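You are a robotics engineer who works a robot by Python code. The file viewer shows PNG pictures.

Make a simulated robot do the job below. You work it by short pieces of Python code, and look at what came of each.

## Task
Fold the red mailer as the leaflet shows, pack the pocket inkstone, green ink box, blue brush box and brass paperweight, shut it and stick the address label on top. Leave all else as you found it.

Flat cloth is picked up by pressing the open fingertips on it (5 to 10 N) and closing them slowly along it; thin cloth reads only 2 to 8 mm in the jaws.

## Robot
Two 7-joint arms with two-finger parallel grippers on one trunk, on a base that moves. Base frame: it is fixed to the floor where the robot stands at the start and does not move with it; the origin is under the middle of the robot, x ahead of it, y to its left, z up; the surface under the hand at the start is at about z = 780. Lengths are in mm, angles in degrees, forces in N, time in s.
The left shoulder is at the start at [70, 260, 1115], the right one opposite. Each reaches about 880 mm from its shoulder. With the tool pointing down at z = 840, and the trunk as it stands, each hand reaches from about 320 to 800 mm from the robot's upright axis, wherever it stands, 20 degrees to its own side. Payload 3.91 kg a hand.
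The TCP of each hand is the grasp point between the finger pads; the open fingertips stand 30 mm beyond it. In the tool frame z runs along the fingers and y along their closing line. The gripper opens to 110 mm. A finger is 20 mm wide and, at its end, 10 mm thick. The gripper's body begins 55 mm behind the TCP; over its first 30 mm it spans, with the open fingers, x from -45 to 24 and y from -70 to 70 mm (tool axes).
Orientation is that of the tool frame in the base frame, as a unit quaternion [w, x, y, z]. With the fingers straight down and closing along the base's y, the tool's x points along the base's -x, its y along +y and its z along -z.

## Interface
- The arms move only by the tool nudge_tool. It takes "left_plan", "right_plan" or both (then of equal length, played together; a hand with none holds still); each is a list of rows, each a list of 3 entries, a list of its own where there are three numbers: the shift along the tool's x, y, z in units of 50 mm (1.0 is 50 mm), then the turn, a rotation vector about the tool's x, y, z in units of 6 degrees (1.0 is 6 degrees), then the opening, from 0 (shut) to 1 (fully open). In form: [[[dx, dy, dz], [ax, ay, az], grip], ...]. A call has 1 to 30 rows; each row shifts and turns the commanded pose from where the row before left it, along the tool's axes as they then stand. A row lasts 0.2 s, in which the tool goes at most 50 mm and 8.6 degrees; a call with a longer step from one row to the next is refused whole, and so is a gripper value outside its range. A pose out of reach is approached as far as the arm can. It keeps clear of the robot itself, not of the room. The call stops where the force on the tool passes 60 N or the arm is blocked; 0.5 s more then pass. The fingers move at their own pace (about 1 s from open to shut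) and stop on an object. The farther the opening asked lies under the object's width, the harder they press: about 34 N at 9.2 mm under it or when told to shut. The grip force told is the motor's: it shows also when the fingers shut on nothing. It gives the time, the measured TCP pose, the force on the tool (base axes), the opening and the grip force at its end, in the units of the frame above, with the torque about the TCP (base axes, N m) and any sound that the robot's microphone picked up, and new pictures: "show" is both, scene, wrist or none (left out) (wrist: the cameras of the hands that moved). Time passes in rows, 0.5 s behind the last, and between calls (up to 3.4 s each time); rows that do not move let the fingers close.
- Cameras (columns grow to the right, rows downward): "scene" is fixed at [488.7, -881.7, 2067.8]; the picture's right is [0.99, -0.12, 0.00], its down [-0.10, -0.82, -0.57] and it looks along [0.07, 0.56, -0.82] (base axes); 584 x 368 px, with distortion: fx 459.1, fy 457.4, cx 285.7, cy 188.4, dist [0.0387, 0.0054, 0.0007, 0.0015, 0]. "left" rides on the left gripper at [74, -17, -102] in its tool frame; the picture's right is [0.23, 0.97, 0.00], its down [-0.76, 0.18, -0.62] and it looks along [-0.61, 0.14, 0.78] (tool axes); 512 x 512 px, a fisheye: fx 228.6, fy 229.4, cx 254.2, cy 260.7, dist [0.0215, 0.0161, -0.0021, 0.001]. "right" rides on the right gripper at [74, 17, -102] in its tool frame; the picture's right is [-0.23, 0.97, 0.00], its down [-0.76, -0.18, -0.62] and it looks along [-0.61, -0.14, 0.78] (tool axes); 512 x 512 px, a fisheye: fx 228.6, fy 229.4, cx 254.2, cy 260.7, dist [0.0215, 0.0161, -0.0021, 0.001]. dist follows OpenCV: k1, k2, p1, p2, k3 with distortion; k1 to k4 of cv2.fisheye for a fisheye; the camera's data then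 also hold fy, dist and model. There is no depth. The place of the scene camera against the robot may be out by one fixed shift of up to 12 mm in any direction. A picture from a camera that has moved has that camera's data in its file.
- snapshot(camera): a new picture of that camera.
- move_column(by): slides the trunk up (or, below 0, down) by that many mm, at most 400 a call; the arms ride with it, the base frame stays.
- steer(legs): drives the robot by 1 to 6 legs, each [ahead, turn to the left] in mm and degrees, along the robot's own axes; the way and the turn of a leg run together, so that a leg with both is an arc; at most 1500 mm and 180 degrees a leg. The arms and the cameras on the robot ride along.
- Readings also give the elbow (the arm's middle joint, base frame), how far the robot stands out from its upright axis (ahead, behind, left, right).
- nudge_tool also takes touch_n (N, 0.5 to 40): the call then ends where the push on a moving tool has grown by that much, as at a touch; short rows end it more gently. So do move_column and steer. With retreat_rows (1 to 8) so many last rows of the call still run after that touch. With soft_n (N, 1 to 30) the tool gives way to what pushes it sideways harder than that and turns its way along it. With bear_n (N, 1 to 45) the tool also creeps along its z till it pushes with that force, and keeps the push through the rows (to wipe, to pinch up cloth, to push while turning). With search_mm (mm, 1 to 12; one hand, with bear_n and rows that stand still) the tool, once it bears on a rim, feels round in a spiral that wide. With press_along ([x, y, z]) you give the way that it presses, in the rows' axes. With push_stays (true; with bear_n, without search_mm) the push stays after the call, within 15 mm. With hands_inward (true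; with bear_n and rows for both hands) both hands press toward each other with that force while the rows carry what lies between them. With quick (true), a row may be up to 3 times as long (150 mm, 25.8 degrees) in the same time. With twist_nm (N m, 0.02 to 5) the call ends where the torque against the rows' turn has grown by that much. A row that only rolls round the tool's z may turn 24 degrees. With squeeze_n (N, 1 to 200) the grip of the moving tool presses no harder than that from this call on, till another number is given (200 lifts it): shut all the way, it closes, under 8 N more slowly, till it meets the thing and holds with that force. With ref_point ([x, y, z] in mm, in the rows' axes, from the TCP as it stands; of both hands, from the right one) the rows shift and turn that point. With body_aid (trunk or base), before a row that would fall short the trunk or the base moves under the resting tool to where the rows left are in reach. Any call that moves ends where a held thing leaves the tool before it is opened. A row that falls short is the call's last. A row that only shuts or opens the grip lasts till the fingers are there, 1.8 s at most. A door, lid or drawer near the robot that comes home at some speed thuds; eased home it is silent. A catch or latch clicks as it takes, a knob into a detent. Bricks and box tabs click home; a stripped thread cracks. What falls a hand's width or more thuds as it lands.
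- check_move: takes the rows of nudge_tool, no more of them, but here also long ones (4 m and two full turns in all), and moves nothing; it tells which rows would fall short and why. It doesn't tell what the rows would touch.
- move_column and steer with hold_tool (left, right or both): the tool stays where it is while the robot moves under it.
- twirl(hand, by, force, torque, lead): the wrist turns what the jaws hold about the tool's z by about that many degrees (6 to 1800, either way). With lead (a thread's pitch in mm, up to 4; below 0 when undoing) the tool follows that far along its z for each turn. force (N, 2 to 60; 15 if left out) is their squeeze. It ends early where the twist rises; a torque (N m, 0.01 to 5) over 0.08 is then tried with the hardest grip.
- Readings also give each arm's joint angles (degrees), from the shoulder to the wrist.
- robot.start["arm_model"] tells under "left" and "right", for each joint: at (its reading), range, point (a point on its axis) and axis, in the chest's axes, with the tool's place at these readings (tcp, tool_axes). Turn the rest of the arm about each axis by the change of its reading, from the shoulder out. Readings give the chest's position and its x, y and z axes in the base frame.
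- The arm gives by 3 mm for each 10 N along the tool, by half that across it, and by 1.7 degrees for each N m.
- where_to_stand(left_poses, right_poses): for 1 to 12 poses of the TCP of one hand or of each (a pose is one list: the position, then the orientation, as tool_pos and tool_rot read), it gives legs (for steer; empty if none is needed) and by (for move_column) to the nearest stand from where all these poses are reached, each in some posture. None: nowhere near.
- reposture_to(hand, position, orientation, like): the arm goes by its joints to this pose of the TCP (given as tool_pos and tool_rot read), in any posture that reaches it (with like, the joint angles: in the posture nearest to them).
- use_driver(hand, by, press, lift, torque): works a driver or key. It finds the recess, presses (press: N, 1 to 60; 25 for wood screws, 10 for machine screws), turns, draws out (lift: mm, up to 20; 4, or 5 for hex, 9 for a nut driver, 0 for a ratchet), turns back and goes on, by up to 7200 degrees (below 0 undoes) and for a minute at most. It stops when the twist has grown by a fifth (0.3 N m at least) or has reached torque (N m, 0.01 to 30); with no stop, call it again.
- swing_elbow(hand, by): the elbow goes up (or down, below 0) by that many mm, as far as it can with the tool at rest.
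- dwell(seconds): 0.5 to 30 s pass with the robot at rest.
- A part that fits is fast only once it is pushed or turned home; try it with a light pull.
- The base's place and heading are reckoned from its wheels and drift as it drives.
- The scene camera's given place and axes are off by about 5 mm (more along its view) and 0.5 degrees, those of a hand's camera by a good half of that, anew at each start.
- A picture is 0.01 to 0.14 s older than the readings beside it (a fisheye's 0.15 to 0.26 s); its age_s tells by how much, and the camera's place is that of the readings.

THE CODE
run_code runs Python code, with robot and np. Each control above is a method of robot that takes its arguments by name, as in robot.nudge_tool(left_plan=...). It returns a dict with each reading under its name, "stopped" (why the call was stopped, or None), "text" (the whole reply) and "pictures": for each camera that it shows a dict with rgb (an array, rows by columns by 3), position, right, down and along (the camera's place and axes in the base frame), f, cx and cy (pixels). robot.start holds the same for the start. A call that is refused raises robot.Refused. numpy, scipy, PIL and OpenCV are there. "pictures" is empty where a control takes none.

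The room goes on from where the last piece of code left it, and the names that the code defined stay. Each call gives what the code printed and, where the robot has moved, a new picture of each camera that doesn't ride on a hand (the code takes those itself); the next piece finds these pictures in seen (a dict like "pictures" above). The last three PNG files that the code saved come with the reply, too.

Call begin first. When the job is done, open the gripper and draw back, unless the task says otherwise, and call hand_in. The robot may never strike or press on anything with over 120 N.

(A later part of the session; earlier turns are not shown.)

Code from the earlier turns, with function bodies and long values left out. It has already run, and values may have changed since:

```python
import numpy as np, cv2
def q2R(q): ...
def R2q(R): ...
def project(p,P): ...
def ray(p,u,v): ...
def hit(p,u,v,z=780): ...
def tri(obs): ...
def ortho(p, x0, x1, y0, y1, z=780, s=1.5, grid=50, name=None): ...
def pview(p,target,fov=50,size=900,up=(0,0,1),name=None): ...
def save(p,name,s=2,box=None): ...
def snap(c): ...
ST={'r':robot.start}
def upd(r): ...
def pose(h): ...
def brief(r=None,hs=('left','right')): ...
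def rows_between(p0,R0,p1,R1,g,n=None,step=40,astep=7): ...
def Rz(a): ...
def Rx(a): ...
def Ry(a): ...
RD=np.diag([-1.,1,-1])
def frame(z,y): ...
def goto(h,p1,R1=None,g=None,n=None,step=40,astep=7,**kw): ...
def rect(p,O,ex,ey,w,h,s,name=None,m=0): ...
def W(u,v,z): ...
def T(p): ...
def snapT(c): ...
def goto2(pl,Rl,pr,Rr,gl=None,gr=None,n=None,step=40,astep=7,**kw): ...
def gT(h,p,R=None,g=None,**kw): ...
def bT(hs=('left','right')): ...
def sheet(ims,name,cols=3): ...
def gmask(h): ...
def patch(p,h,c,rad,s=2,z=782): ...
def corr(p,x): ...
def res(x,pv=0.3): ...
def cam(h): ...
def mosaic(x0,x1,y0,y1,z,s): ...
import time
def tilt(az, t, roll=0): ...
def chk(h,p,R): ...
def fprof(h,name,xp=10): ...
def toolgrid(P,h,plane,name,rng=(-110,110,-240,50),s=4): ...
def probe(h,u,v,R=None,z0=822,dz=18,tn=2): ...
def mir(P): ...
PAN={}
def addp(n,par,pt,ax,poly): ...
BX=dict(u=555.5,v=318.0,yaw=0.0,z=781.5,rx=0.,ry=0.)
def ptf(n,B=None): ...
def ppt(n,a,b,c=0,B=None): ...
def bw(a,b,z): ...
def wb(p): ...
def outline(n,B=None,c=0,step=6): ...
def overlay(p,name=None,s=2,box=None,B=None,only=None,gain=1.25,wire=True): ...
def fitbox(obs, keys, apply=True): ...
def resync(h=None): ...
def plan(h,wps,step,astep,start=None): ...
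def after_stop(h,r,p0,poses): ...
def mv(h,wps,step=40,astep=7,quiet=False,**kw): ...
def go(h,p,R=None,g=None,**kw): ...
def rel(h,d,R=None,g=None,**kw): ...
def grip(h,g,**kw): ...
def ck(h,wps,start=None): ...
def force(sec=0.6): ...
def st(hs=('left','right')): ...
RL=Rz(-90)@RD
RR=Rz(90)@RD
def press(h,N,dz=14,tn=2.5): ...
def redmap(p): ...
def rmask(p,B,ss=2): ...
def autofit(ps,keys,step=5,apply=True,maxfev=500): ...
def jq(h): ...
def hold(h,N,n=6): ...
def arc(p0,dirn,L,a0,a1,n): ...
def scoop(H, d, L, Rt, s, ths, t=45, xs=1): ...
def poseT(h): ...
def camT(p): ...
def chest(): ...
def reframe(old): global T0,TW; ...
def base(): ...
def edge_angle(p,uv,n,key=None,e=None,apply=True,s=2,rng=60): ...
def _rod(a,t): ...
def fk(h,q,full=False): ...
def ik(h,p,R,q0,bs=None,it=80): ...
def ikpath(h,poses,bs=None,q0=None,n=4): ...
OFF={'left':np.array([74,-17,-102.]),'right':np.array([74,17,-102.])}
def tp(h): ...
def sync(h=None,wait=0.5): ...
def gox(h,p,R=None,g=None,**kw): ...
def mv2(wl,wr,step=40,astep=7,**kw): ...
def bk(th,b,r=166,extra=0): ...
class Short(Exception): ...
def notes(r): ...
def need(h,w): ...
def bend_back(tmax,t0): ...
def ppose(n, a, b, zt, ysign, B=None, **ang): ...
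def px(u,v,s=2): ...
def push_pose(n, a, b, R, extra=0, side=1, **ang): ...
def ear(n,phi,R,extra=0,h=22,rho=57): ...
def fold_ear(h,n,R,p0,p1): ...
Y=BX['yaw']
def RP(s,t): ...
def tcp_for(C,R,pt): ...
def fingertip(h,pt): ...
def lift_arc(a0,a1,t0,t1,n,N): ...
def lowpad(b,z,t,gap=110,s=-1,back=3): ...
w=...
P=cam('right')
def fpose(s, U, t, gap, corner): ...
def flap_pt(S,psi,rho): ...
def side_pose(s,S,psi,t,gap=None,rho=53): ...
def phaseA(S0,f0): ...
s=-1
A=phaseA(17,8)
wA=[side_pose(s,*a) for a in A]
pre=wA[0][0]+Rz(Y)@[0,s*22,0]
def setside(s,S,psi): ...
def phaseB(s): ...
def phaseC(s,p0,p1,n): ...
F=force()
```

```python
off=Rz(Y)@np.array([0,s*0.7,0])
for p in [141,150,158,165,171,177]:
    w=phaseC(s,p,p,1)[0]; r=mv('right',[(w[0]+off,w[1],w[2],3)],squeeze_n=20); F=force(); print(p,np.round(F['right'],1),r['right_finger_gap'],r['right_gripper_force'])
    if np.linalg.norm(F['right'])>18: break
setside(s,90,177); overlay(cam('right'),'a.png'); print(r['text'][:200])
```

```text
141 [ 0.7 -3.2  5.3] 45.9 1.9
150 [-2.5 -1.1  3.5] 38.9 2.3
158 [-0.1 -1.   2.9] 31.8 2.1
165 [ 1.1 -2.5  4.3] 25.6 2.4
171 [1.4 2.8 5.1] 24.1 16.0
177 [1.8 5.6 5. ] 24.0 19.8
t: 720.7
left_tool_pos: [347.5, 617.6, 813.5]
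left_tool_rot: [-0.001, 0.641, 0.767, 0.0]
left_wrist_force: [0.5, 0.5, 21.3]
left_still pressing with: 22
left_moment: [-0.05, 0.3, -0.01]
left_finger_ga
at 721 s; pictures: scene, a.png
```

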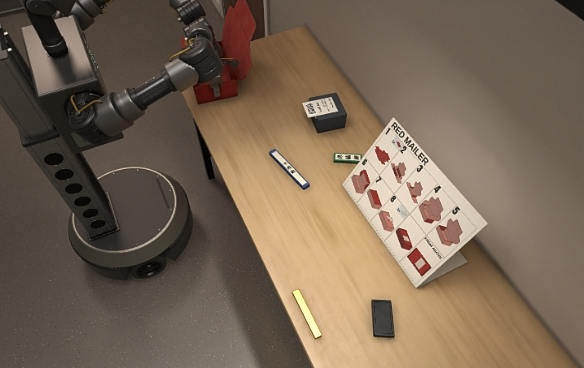

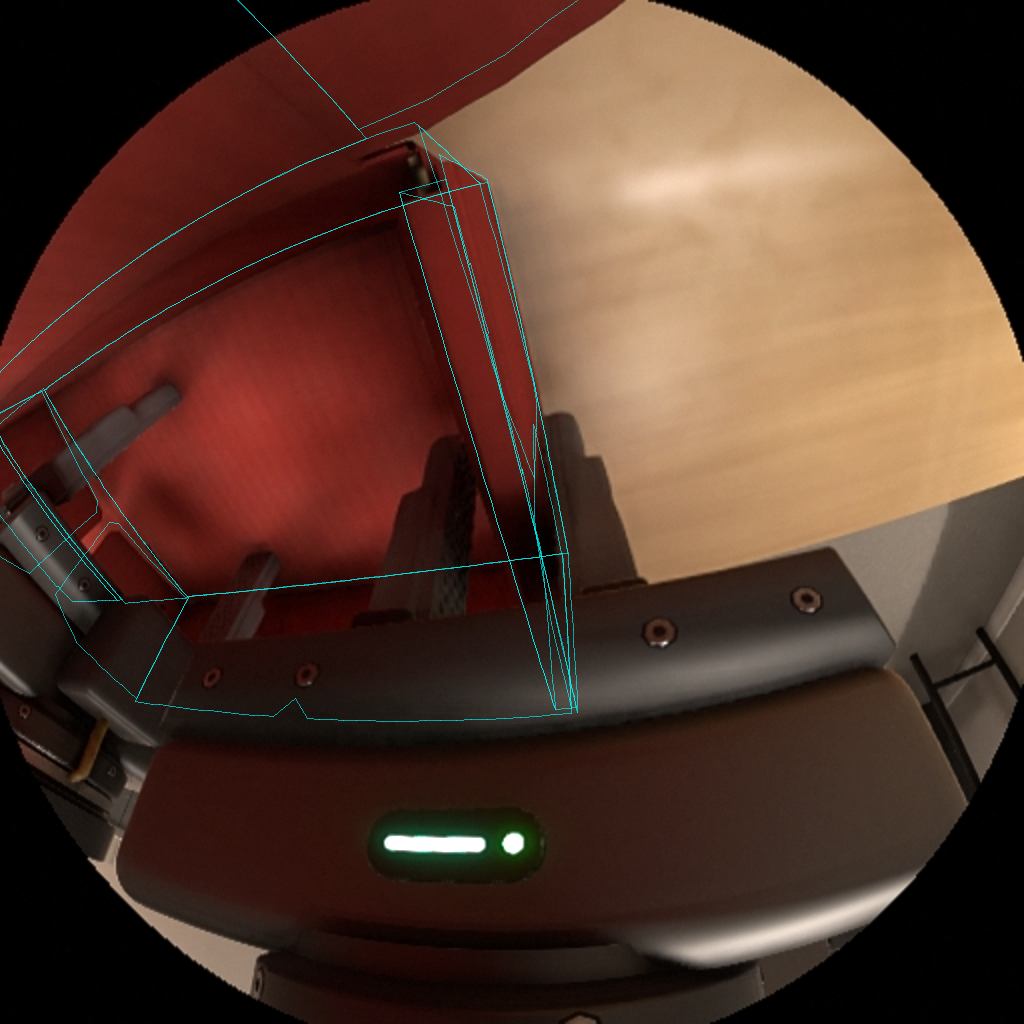

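```python
P=cam('right'); setside(s,90,167)
im=pview(P,bw(70,-118,850),fov=45,size=900,up=(1,0,0)); im.point(lambda v:min(255,v*2.2)).save('a.png')
im=overlay(P,s=5,box=(150,40,330,260),gain=2,wire=False); im.save('b.png')
overlay(cam('left'),'c.png',gain=1.6); st()
```

```text
left [527.5 474.  813.5] err [-0.1 -0.1  0. ] [-0.3 -0.2 -0. ] F [ 0.6  0.6 21.6] gap 88.2 gf 0.1 J [ 112    9 -120   96  -62   19   78]
  right [507.5 325.2 839.6] err [-0.9  6.5 -1.1] [ 1.2 -0.2  0.4] F [1.8 5.6 5. ] gap 23.9 gf 19.8 J [ 111    7 -110   97  -68   18    8]
at 721 s; pictures: a.png, b.png, c.png
```

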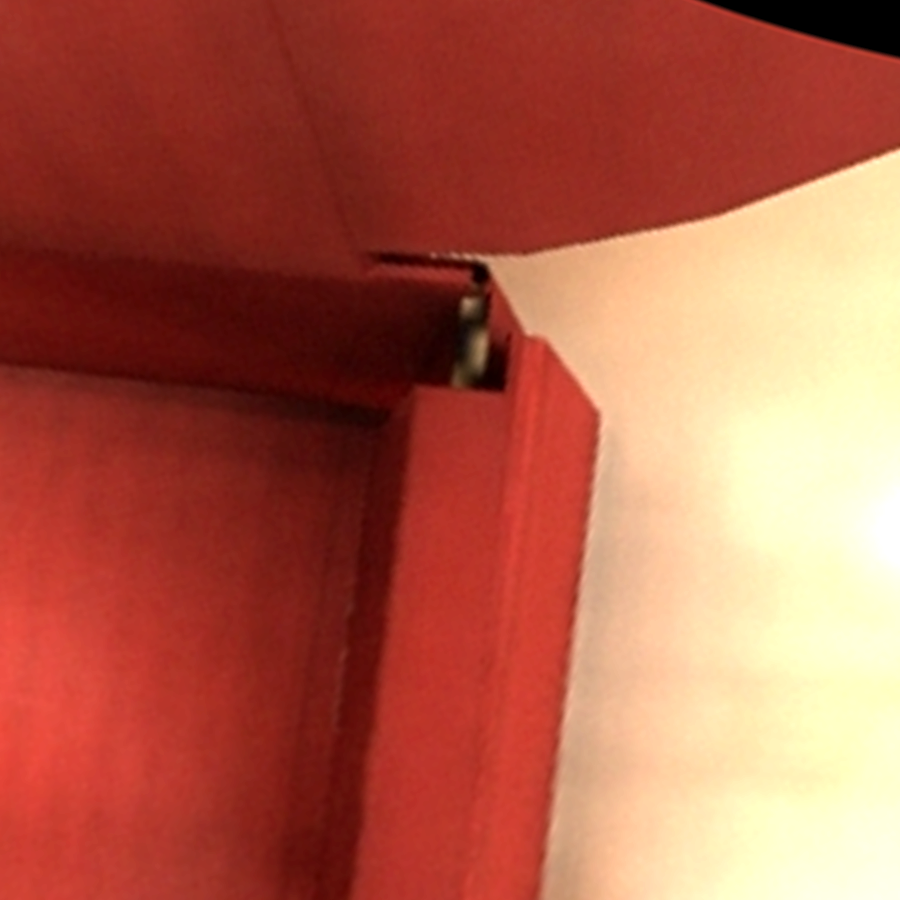

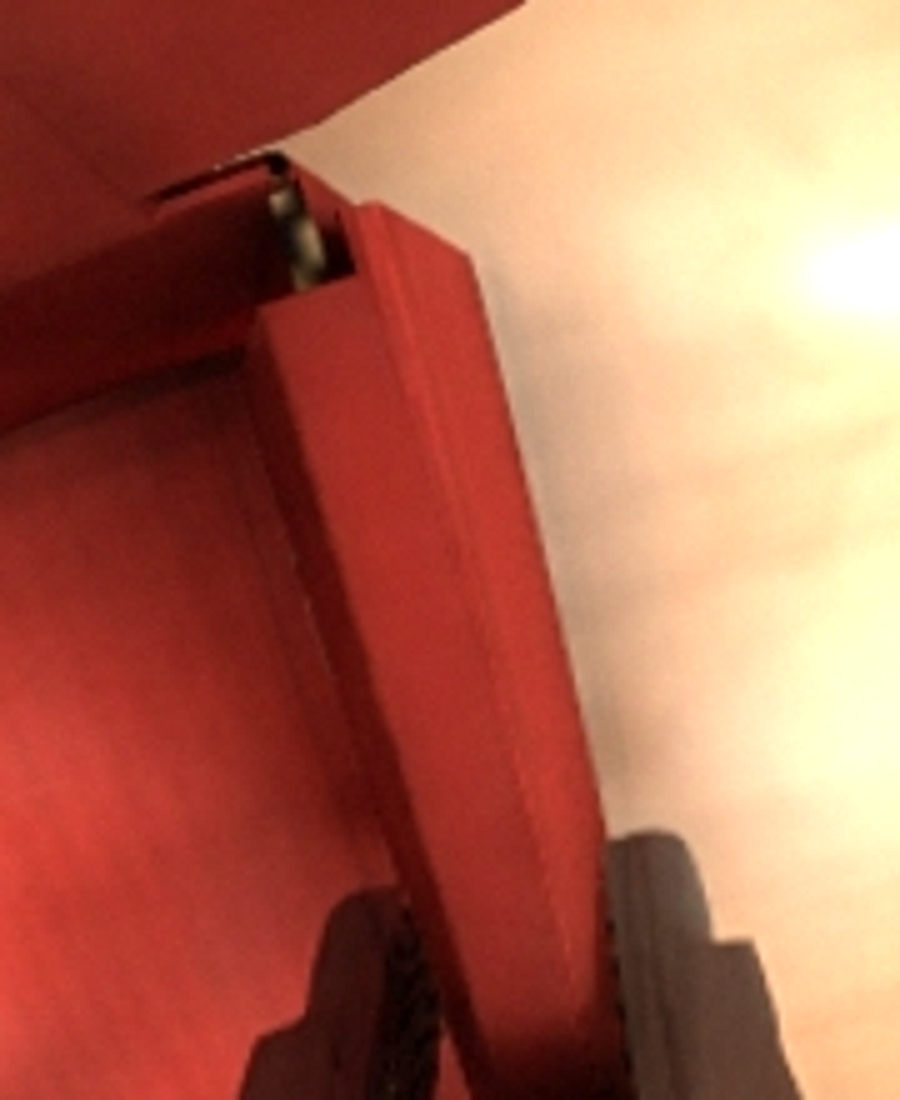

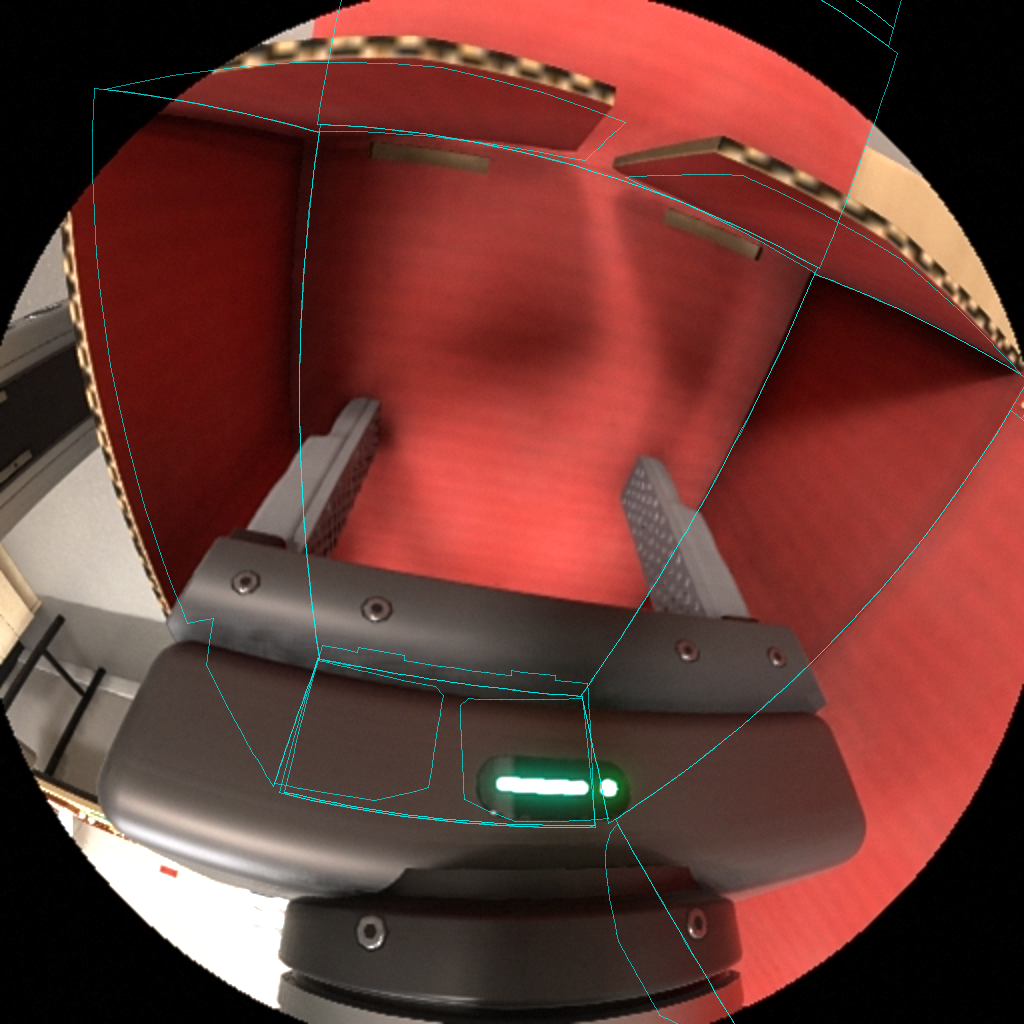

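```python
R0v=RP(s,0)
def pinch(h,s,gap,ztip,g=None,a=0,n=3,wall=127.5,**kw):
    r=mv(h,[(bw(a,s*(wall-gap/2),ztip+30),RP(s,0),gap/110 if g is None else g,n)],**kw); F=force()
    print(gap,'F',np.round(Rz(-Y)@F[h],1),'gap',ST['r'][h+'_finger_gap'],'gf',ST['r'][h+'_gripper_force']); return r
pinch('right',s,38,810); pinch('right',s,38,794,n=5); pinch('right',s,29,793,squeeze_n=25); pinch('right',s,22,793); 
r=pinch('right',s,17,793,g=0.05,squeeze_n=200); print(r['text'])
```

```text
38 F [-0.9 -2.8 -0.1] gap 38.6 gf 2.3
38 F [-0.1 -4.1  3.7] gap 38.6 gf 2.8
29 F [ 0.8 -1.5  3.1] gap 31.0 gf 7.7
22 F [-0.8  1.5  5.7] gap 26.6 gf 15.1
17 F [-0.7 -5.1  8.2] gap 14.5 gf 22.0
t: 728.9
left_tool_pos: [347.5, 617.6, 813.5]
left_tool_rot: [0.0, 0.641, 0.767, 0.001]
left_wrist_force: [-0.1, 3.9, 21.2]
left_still pressing with: 22
left_moment: [0.04, 0.28, -0.02]
left_finger_gap: 88.2
left_gripper_force: 0.2
left_joint angles: [112.1, 9.4, -119.9, 96.2, -62.0, 19.0, 77.6]
left_elbow: [187.8, 768.7, 1166.7]
right_tool_pos: [377.6, 465.0, 822.9]
right_tool_rot: [-0.005, 0.996, 0.093, -0.002]
right_wrist_force: [-0.1, -3.9, 8.1]
right_moment: [0.22, 0.0, 0.04]
right_finger_gap: 14.8
right_gripper_force: 23.8
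right_joint angles: [109.4, 6.0, -111.2, 95.8, -68.4, 17.4, 7.4]
right_elbow: [372.7, 234.3, 1155.2]
right joints allow a turn about the tool's z of: [170.0, -190.0]
trunk travel left (down, up): [-551.0, 389.0]
robot x, y, heading: [-123.2, 350.4, 18.4]
stands out: [607.0, 284.0, 364.0, 335.0]
chest position: [-124.0, 354.7, 1041.1]
chest axes: [[0.9485, 0.3167, 0.0024], [-0.3167, 0.9485, 0.0008], [-0.002, -0.0015, 1.0]]
at 730 s; pictures: scene
```

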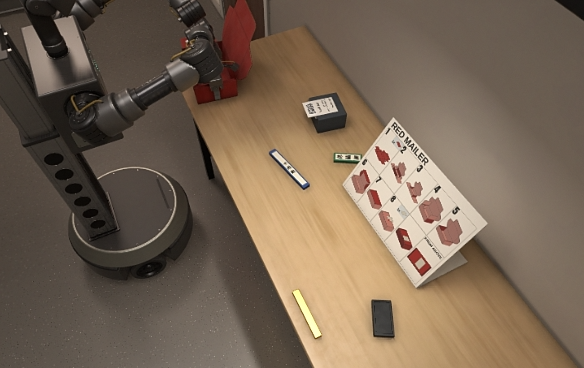

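```python
r=pinch('right',s,12,794,g=0,wall=129,n=5); print([ (k,r[k]) for k in r if 'sound' in k or 'heard' in k or 'micro' in k]); 
P=cam('right'); setside(s,90,178); overlay(P,s=5,box=(150,40,330,260),gain=2,wire=False).save('b.png'); st()
```

```text
12 F [ 0.7 -0.6  4.7] gap 8.8 gf 22.7
[]
  left [527.2 474.6 813.5] err [-0.4  0.6  0. ] [-0.2 -0.1  0.2] F [ 0.1  3.5 21.8] gap 88.4 gf 0.1 J [ 112    9 -120   96  -62   19   78]
  right [507.4 319.7 823.1] err [-0.8  2.6 -0.9] [-0.2  0.2  0.4] F [ 0.6 -0.7  4.7] gap 8.8 gf 22.7 J [ 110    6 -112   96  -69   18    7]
at 732 s; pictures: scene, b.png
```

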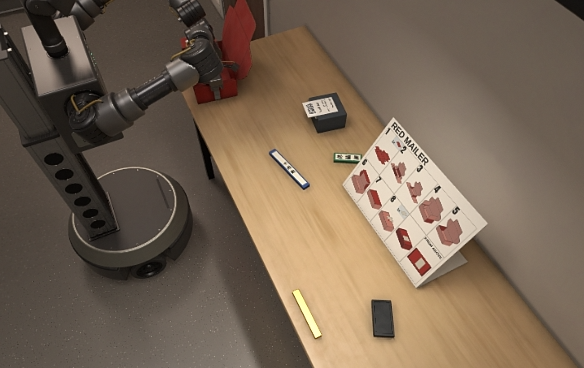

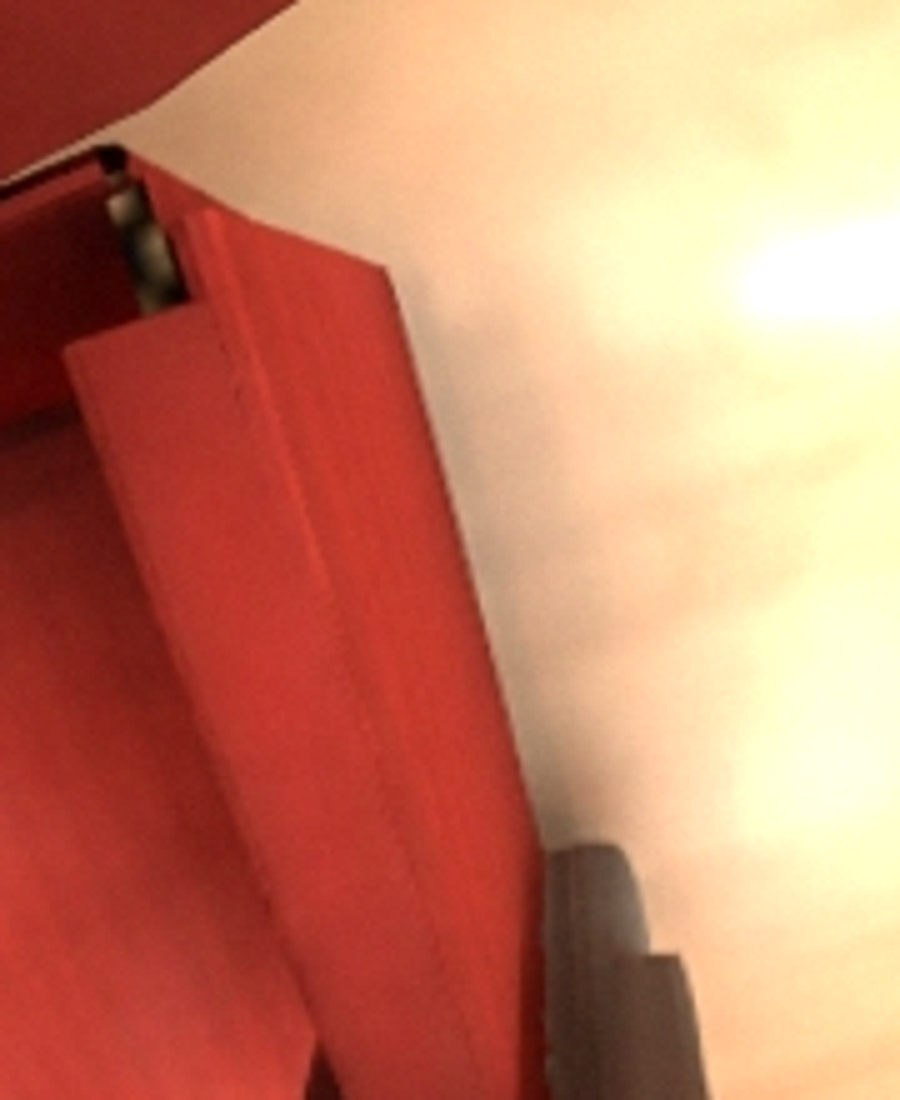

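```python
print([l for l in r['text'].split('\n') if l.split(':')[0] not in robot.start])
r=pinch('right',s,30,794,wall=136,n=4); print([l for l in r['text'].split('\n') if l.split(':')[0] not in robot.start])
r=pinch('right',s,60,800,wall=140,n=4)
go('right',bw(-15,-80,900),RP(s,-10),step=12); force()
P=cam('right'); setside(s,90,180); overlay(P,'a.png',gain=1.7,wire=False)
```

```text
['left_still pressing with: 22', "right joints allow a turn about the tool's z of: [160.0, -190.0]"]
  >> heard : click, click
30 F [ 0.1  0.  -0. ] gap 29.9 gf 0.0
['left_still pressing with: 22', "right joints allow a turn about the tool's z of: [160.0, -190.0]", 'heard: click, click']
60 F [-0.1 -0.1  0.2] gap 59.6 gf 0.0
  >> right hand out of reach, approached as far as the arm can : row 7 (row 7: the arm would meet the other arm; short by 9.0 mm and 1.0 degrees)
Traceback (most recent call last):
  File "code73", line 5, in <module>
    go('right',bw(-15,-80,900),RP(s,-10),step=12); force()
    ~~^^^^^^^^^^^^^^^^^^^^^^^^^^^^^^^^^^^^^^^^^^^
  File "code41", line 8, in notes
    if bad: resync(); raise Short()
                      ^^^^^^^^^^^^^
Short
at 738 s; pictures: scene
```

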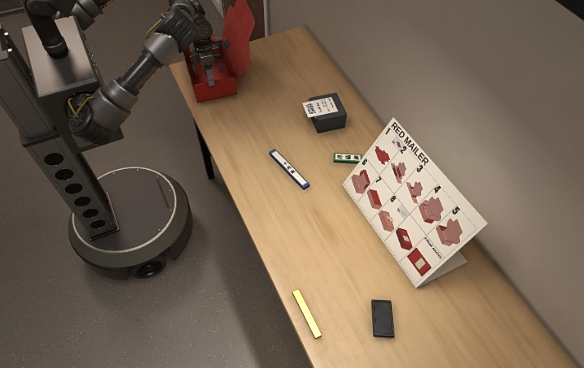

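```python
force(); st(); print(fingertip('right',[0,30,30]),fingertip('right',[0,-30,30]))
P=cam('right'); setside(s,90,180); overlay(P,'a.png',gain=1.7); overlay(cam('left'),'b.png',gain=1.5)
```

```text
left [527.  473.5 815.8] err [ 0.3  0.2 -0.3] [-0.  -0.   0.2] F [-1.5  6.8 22.4] gap 88.4 gf 0.0 J [ 112   10 -120   97  -62   19   77]
  right [500.  355.  888.9] err [0.4 0.2 0.4] [0. 0. 0.] F [ -1.2 -13.4  -5.6] gap 61.7 gf 5.8 J [ 122   -8 -118   87  -71   35    8]
[ -14.1 -121.6  864.3] [-13.9 -62.4 854.3]
at 738 s; pictures: scene, a.png, b.png
```

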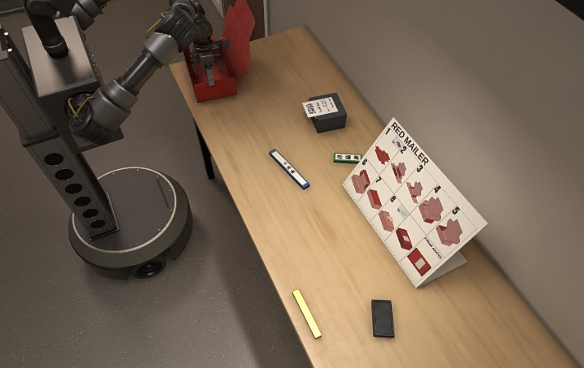

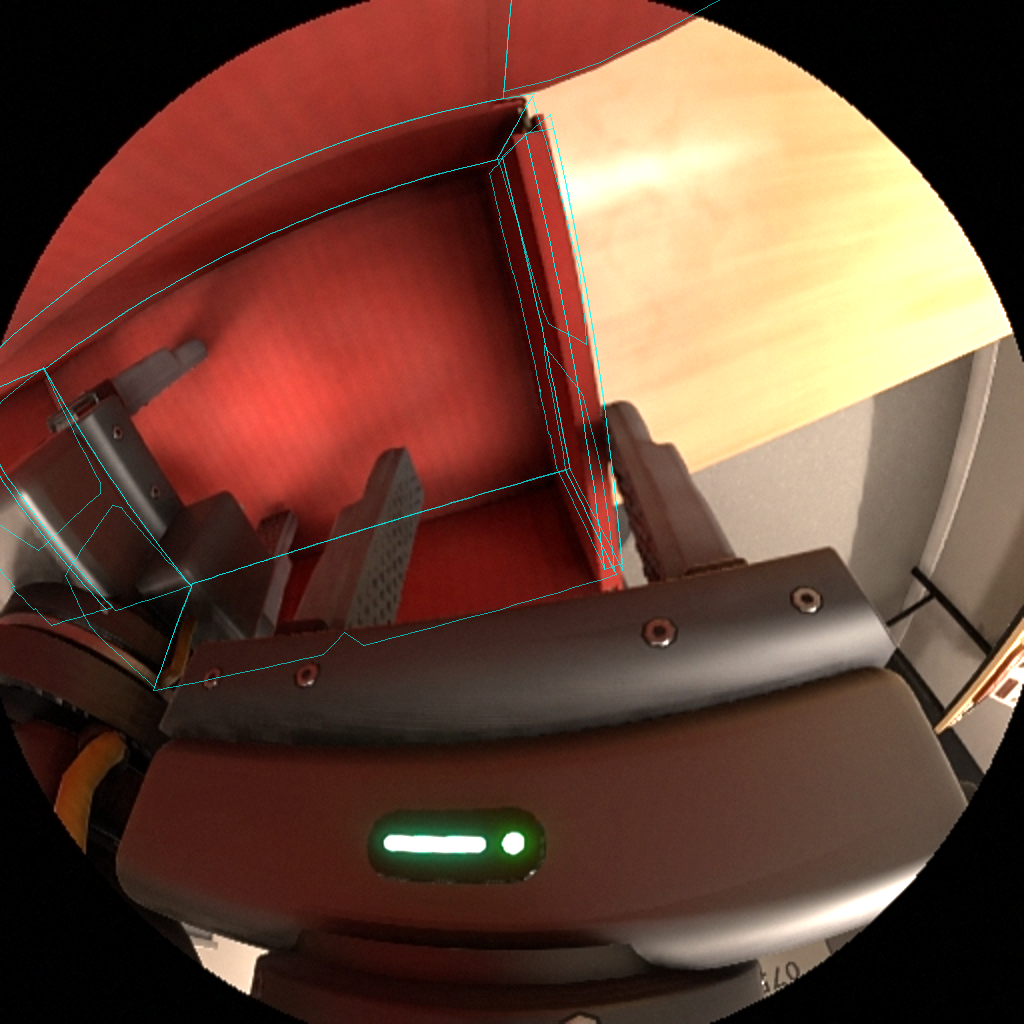

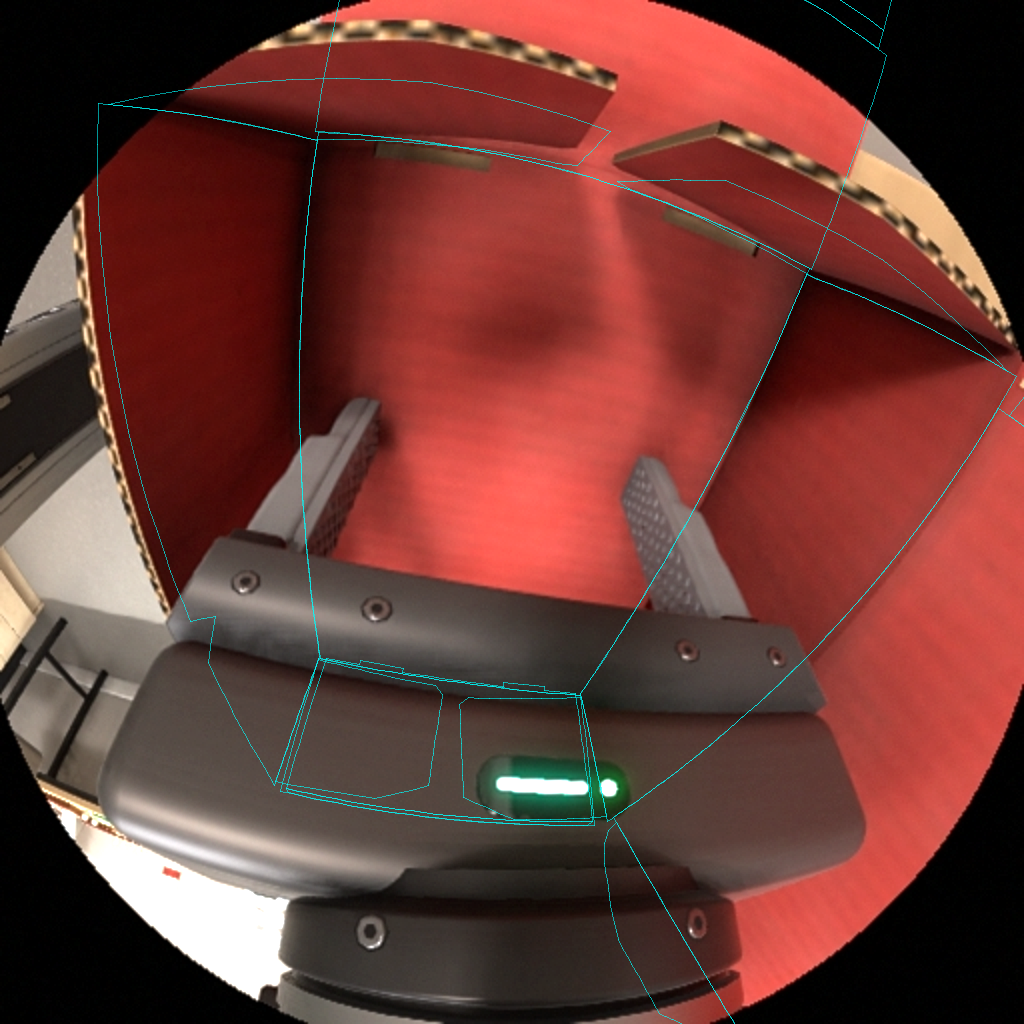

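```python
rel('right',Rz(Y)@[0,-14,0],step=3); force(); st()
rel('right',Rz(Y)@[0,-10,40],step=8); rel('left',[0,0,130],step=15); sync()
go('right',bw(-10,-200,960),Rz(Y)@RR,step=30); go('left',bw(-5,-10,930),Rz(Y)@RL); force()
P=cam('left'); P2=cam('right'); autofit([P,P2],['u','v','yaw','B','lid','F'],step=2); overlay(P,'a.png',gain=1.5); overlay(P2,'b.png')
```

```text
left [524.9 472.2 812.3] err [-1.8 -1.1 -3.8] [-0.  -0.   0.2] F [-2.2  4.  22.6] gap 88.4 gf 0.1 J [ 112   10 -120   96  -62   19   77]
  right [497.1 346.8 890.6] err [-0.6  5.9  2.1] [ 0.5 -0.1 -0. ] F [-0.5 -0.  -0.3] gap 59.9 gf 0.0 J [ 122   -6 -117   89  -70   34    8]
sync left [  2.   -1.4 -11.7]
sync right [ 3.2  4.9 -0.8]
fit {'u': 523.6, 'v': 443.2, 'yaw': -7.8, 'B': 84.8, 'lid': -16.0, 'F': 89.4} cost 2384 -> 1186
at 751 s; pictures: scene, a.png, b.png
```

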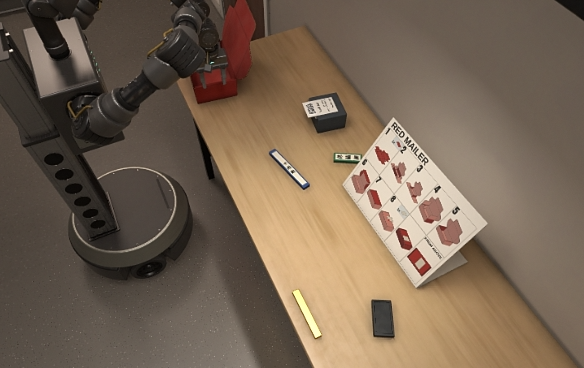

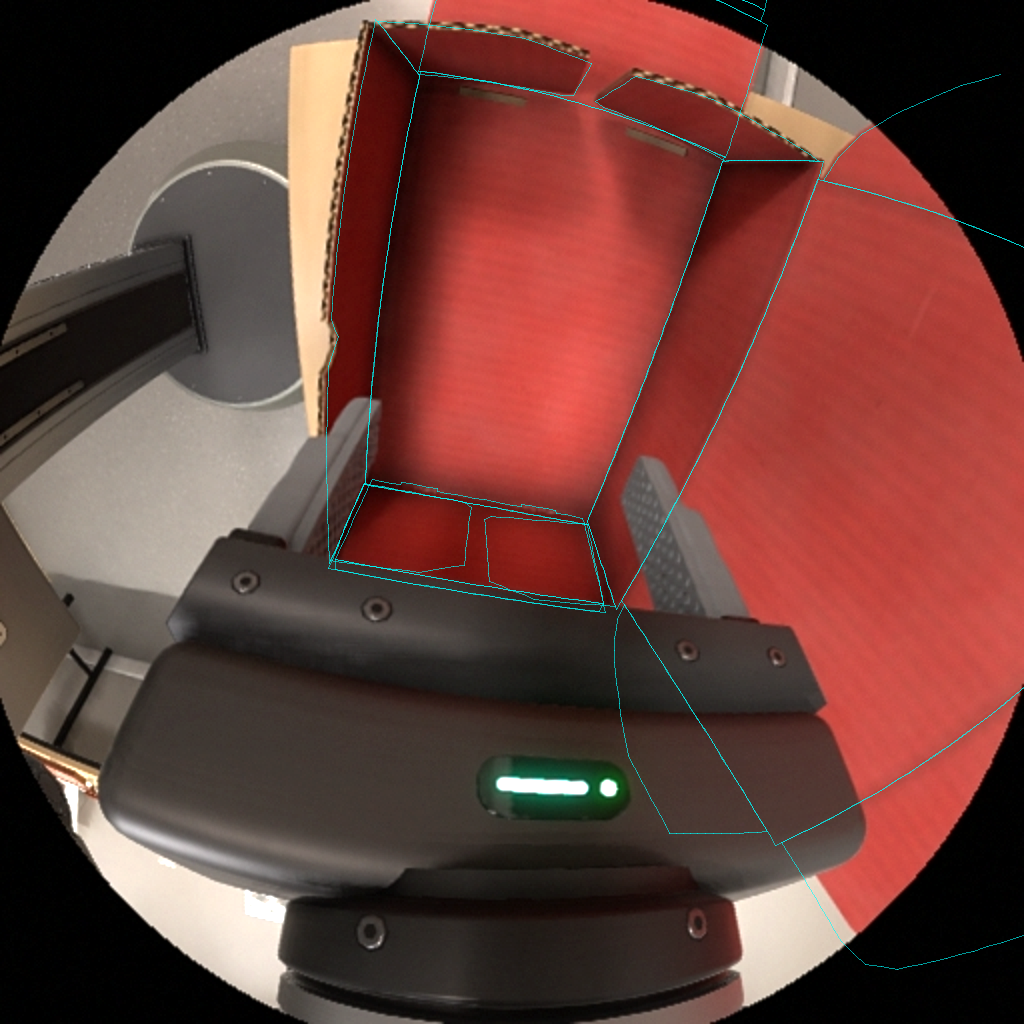

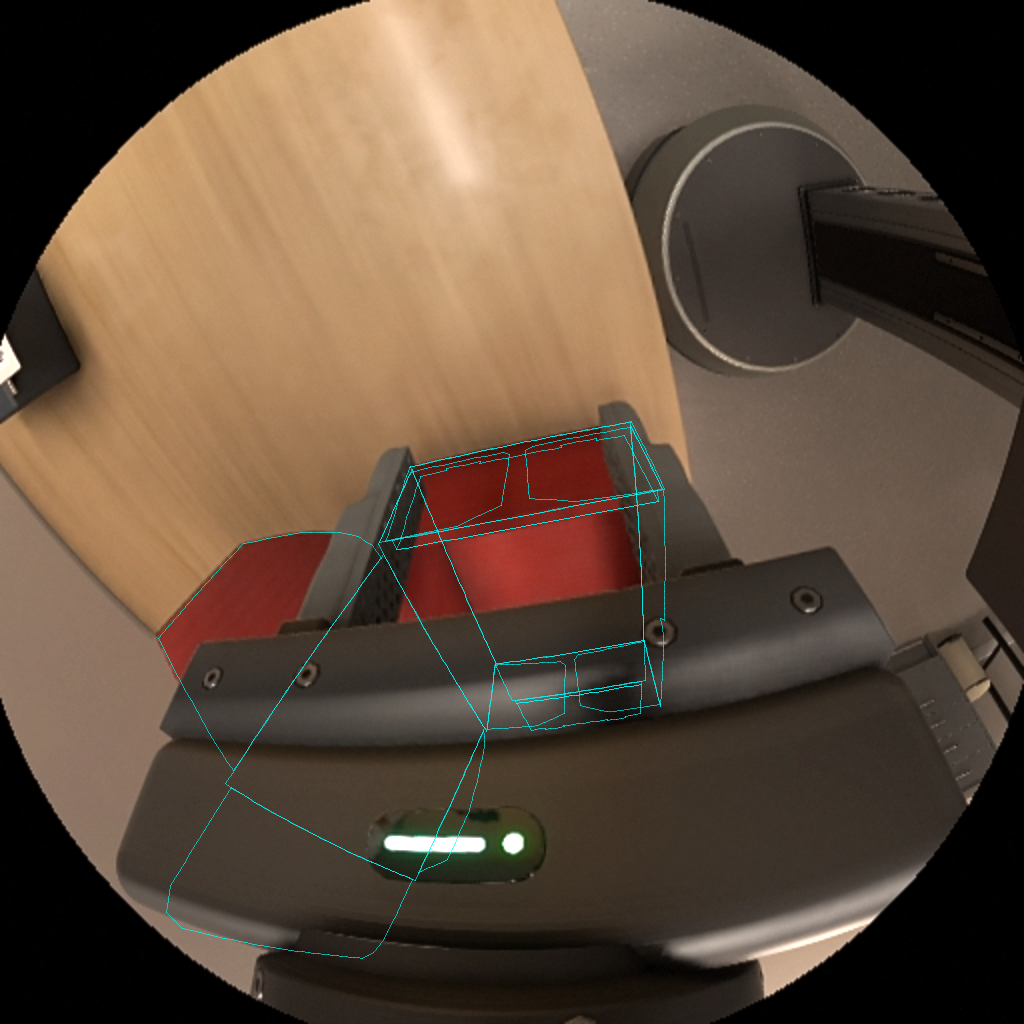

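```python
lib6=r'''
from matplotlib.path import Path as MPath
'''
def boxpts(x0,x1,y0,y1,z0,z1,st_=5):
    g=lambda a,b:np.linspace(a,b,max(2,int(np.ceil((b-a)/st_))+1))
    X,Y_,Z=np.meshgrid(g(x0,x1),g(y0,y1),g(z0,z1),indexing='ij'); m=(X==x0)|(X==x1)|(Y_==y0)|(Y_==y1)|(Z==z0)|(Z==z1)
    return np.stack([X[m],Y_[m],Z[m]],1)
_F=np.r_[boxpts(-10,10,0,10,0,30,3.4),boxpts(-10,10,0,14.5,-45,0,4),boxpts(-13,13,0,15,-55,-45,4)]
_cyl=lambda r,z0,z1:np.array([(r*np.cos(a),r*np.sin(a),z) for a in np.linspace(0,6.28,36) for z in np.arange(z0,z1+1,6)])
_BD=np.r_[boxpts(-25,25,-56,56,-106,-55),boxpts(-45,-25,-16,16,-98,-56),_cyl(35,-150,-106),_cyl(55,-240,-150)]
def handpts(h,gap):
    cy=OFF[h][1]
    return {'fing':np.r_[_F+[0,gap/2,0],_F*[1,-1,1]-[0,gap/2,0]],'body':_BD,'cam':np.r_[boxpts(66,100,cy-17,cy+17,-138,-98),boxpts(30,66,cy-6,cy+6,-132,-118)]}
def pdist(X,n,B=None):
    R,t=ptf(n,B); L=(X-t)@R; P=PAN[n]['poly'][:,:2]; Q=np.roll(P,-1,0); p=L[:,:2]; d=Q-P
    tt=np.clip(((p[:,None]-P)*d).sum(-1)/(d*d).sum(-1),0,1); e=np.linalg.norm(p[:,None]-P-tt[...,None]*d,axis=-1).min(1)
    c=((P[:,1]>p[:,1,None])!=(Q[:,1]>p[:,1,None]))&(p[:,0,None]<(d[:,0]*(p[:,1,None]-P[:,1])/np.where(d[:,1]==0,1e-9,d[:,1])+P[:,0]))
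    e[c.sum(1)%2==1]=0
    return np.hypot(e,L[:,2])-1.5
def clear(h,wps,skip=(),B=None,start=None,lim=8,parts=('fing','body','cam')):
    rows,poses=plan(h,wps,8,5,start); out={}
    for i,(row,(p,R)) in enumerate(zip(rows,poses)):
        for part,H in handpts(h,row[2]*110).items():
            if part not in parts: continue
            X=H@R.T+p
            m=(X[:,0]>390)&(X[:,1]<599)
            if m.any():
                d=X[m,2].min()-780
                if d<min(lim,out.get((part,'table'),(99,))[0]): out[(part,'table')]=(round(float(d),1),i)
            for n in PAN:
                if (part,n) in skip or n in skip: continue
                c=ppt(n,*PAN[n]['poly'].mean(0)[:2],B=B)
                Xs=X[np.linalg.norm(X-c,axis=1)<170]
                if len(Xs)==0: continue
                d=pdist(Xs,n,B).min()
                if d<min(lim,out.get((part,n),(99,))[0]): out[(part,n)]=(round(float(d),1),i)
    return out
def safe(h,wps,skip=(),lim=4,**kw):
    o=clear(h,wps,skip,lim=lim)
    if o: print('CLEARANCE',o); raise Short()
    need(h,wps); return mv(h,wps,**kw)
Y=BX['yaw']; s=1
t0=time.time()
safe('left',[(bw(0,60,990),),(bw(0,260,990),Rz(Y-170)@RD,0),(bw(0,350,880),RP(1,45))]); print(time.time()-t0)
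safe('right',[(bw(0,-30,940),Rz(Y)@RR,0.8),(bw(0,-30,820),)],step=25); press('right',4); hold('right',22)
sync('left'); P=cam('left'); autofit([P],['SL'],step=3); overlay(P,'a.png')
A=phaseA(-2,0); wA=[side_pose(s,*a) for a in A]; pre=wA[0][0]+Rz(Y)@[0,s*25,0]
need('left',[(pre+Rz(Y)@[0,s*10,30],wA[0][1]),(pre,)]+wA[::3]+[side_pose(s,90,90,35),side_pose(s,90,135,20),side_pose(s,90,180,0)])
```

```text
5.191842794418335
  right [515.9 413.  813.1] err [-3.6 -0.4  1.8] [-0.2  0.  -0.2] F [ 0.6 -1.9  4.8] gap 87.9 gf 1.0 J [ 112  -10 -117   81  -62   26  100]
sync left [-3.3  0.8 -3. ]
fit {'SL': 1.0} cost 644 -> 593
at 765 s; pictures: scene, a.png
```

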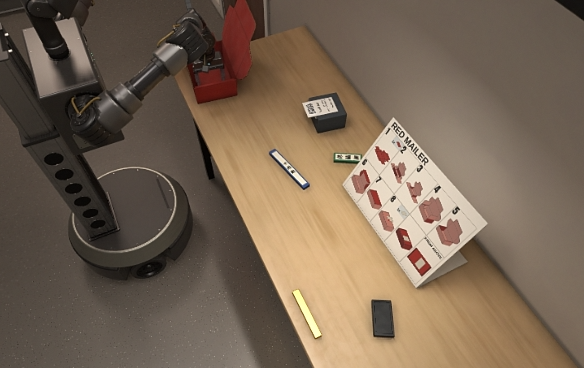

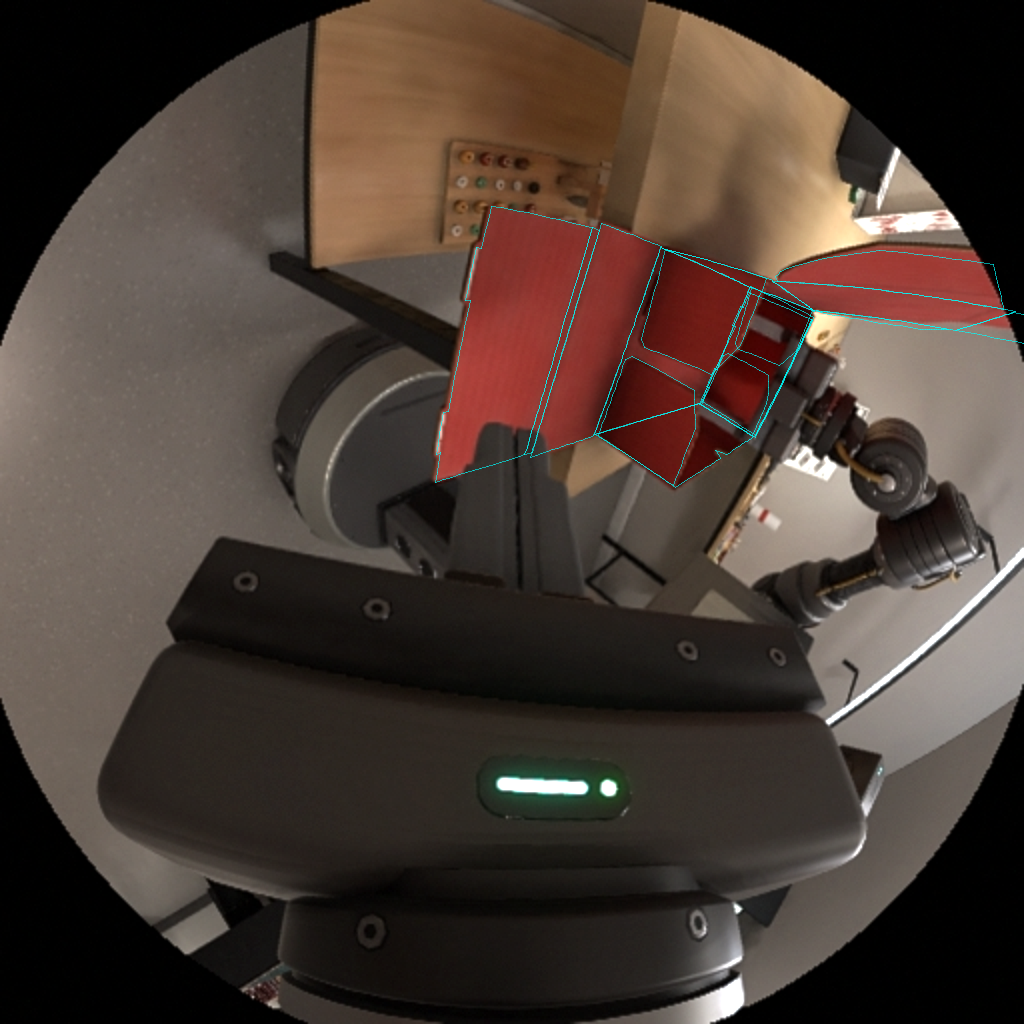

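```python
mv('left',[(pre+Rz(Y)@[0,s*10,30],wA[0][1])]); gox('left',pre,wA[0][1],0,step=15)
k=len(wA)-12
mv('left',wA[:6],step=8); F=force(); print(np.round(F['left'],1)); setside(s,A[5][0],22); overlay(cam('left'),'a.png')
mv('left',wA[6:k],step=10); mv('left',wA[k:],step=6); F=force(); print(np.round(F['left'],1)); setside(s,90,22); overlay(cam('left'),'b.png'); st()
```

```text
[-0.3  1.3 -0.3]
[0.5 0.6 1.5]
  left [546.4 602.  907.2] err [ 0.8 -0.6  0.1] [-0.   0.3 -0.3] F [0.5 0.6 1.5] gap 78.1 gf 0.2 J [ 106   47 -103   92  -54   45  -38]
  right [515.8 412.9 812.9] err [-0.1  0.   0. ] [ 0.1 -0.1 -0. ] F [ 1.1  0.2 22. ] gap 87.9 gf 1.0 J [ 112  -10 -117   81  -62   26  100]
at 780 s; pictures: scene, a.png, b.png
```

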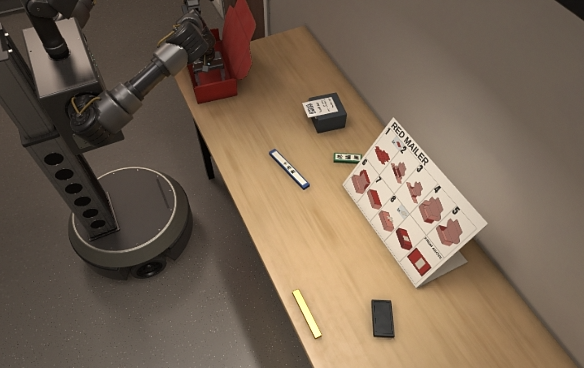

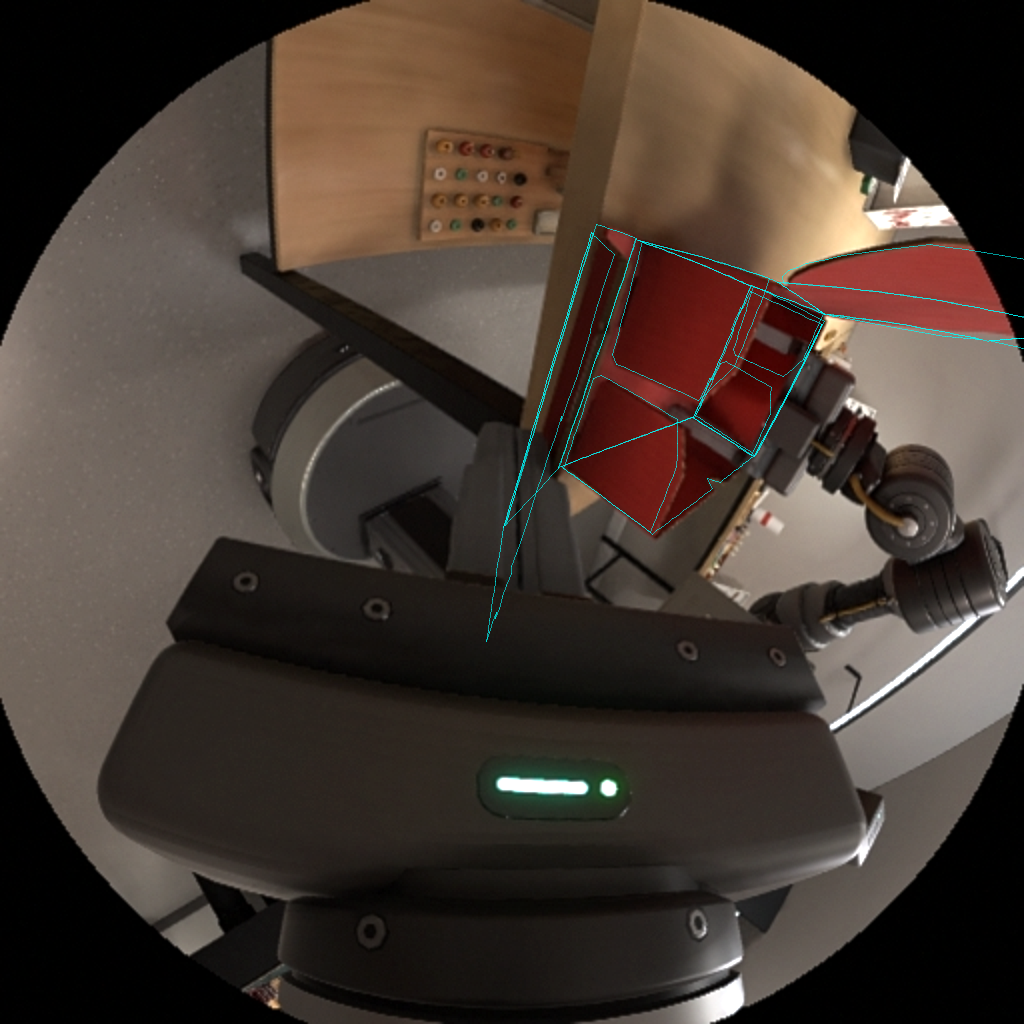

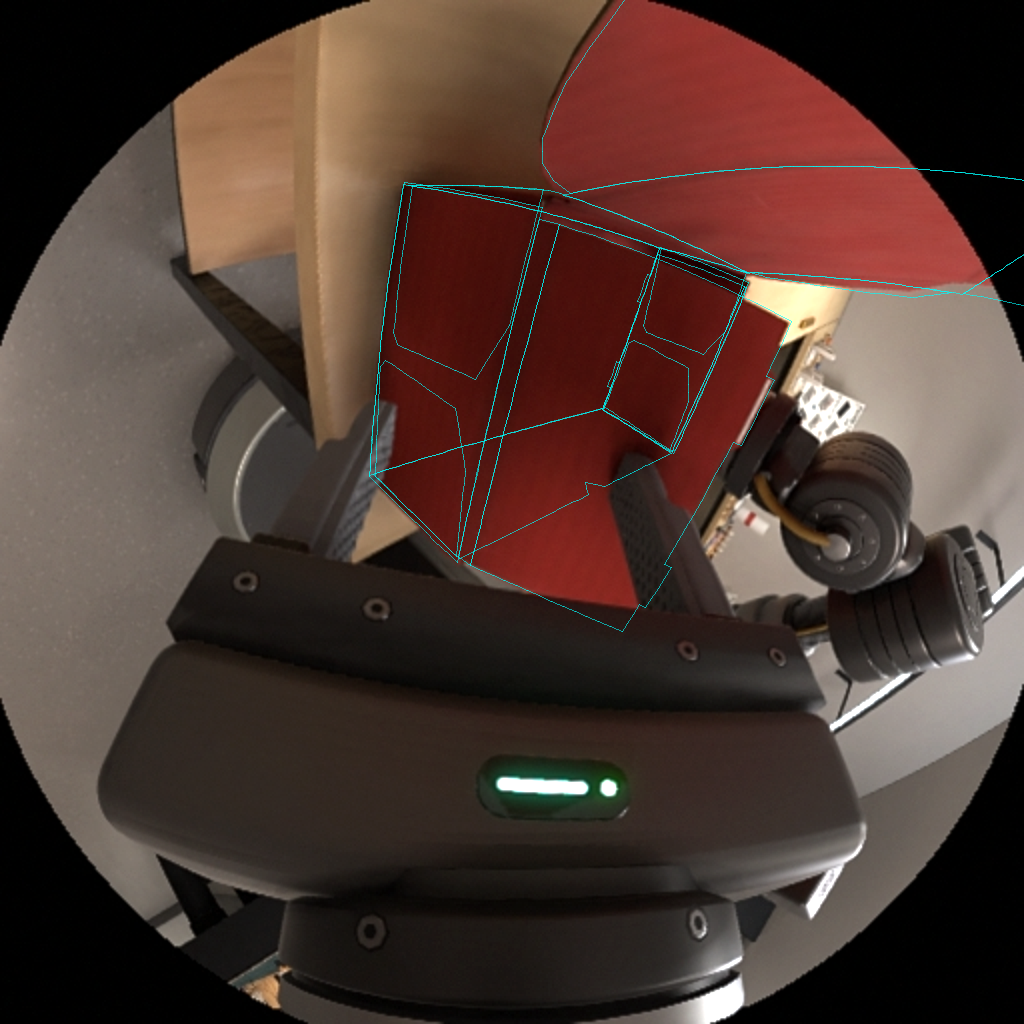

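```python
mv('left',phaseB(s),step=8,squeeze_n=25); F=force(); print(np.round(F['left'],1)); setside(s,90,88); overlay(cam('left'),'a.png')
off=Rz(Y)@np.array([0,s*0.8,0])
mv('left',[(w[0]+off,)+w[1:] for w in phaseC(s,96,132,4)],step=4); F=force(); print(np.round(F['left'],1))
assert np.linalg.norm(F['left'])<12
for p in [141,150,158]:
    w=phaseC(s,p,p,1)[0]; r=mv('left',[(w[0]+off,w[1],w[2],3)]); F=force(); print(p,np.round(Rz(-Y)@F['left'],1),r['left_finger_gap'],r['left_gripper_force'])
    if np.linalg.norm(F['left'])>15: break
setside(s,90,158); overlay(cam('left'),'b.png',gain=1.6); st()
```

```text
[-1.  -0.3  1.8]
[0.6 0.8 2.6]
141 [0.7 0.7 4.6] 45.7 1.4
STOP stopped in row 3 (left hand): the held thing left the tool; the commanded pose is now the measured one
150 [-0.2 -1.9  0.6] 41.6 0.5
158 [ 0.7 -1.2  2.4] 29.0 1.8
  left [538.9 559.4 844.3] err [-0.8 -0.2  1. ] [-0.3  0.2  0.1] F [ 0.5 -1.3  2.4] gap 29.0 gf 1.4 J [ 111   28 -112   98  -67   22  -26]
  right [515.7 412.9 812.9] err [-0.1 -0.1  0. ] [ 0.1 -0.1 -0. ] F [ 0.8  0.3 21.9] gap 87.9 gf 0.6 J [ 112  -10 -117   81  -62   26  100]
at 791 s; pictures: scene, a.png, b.png
```

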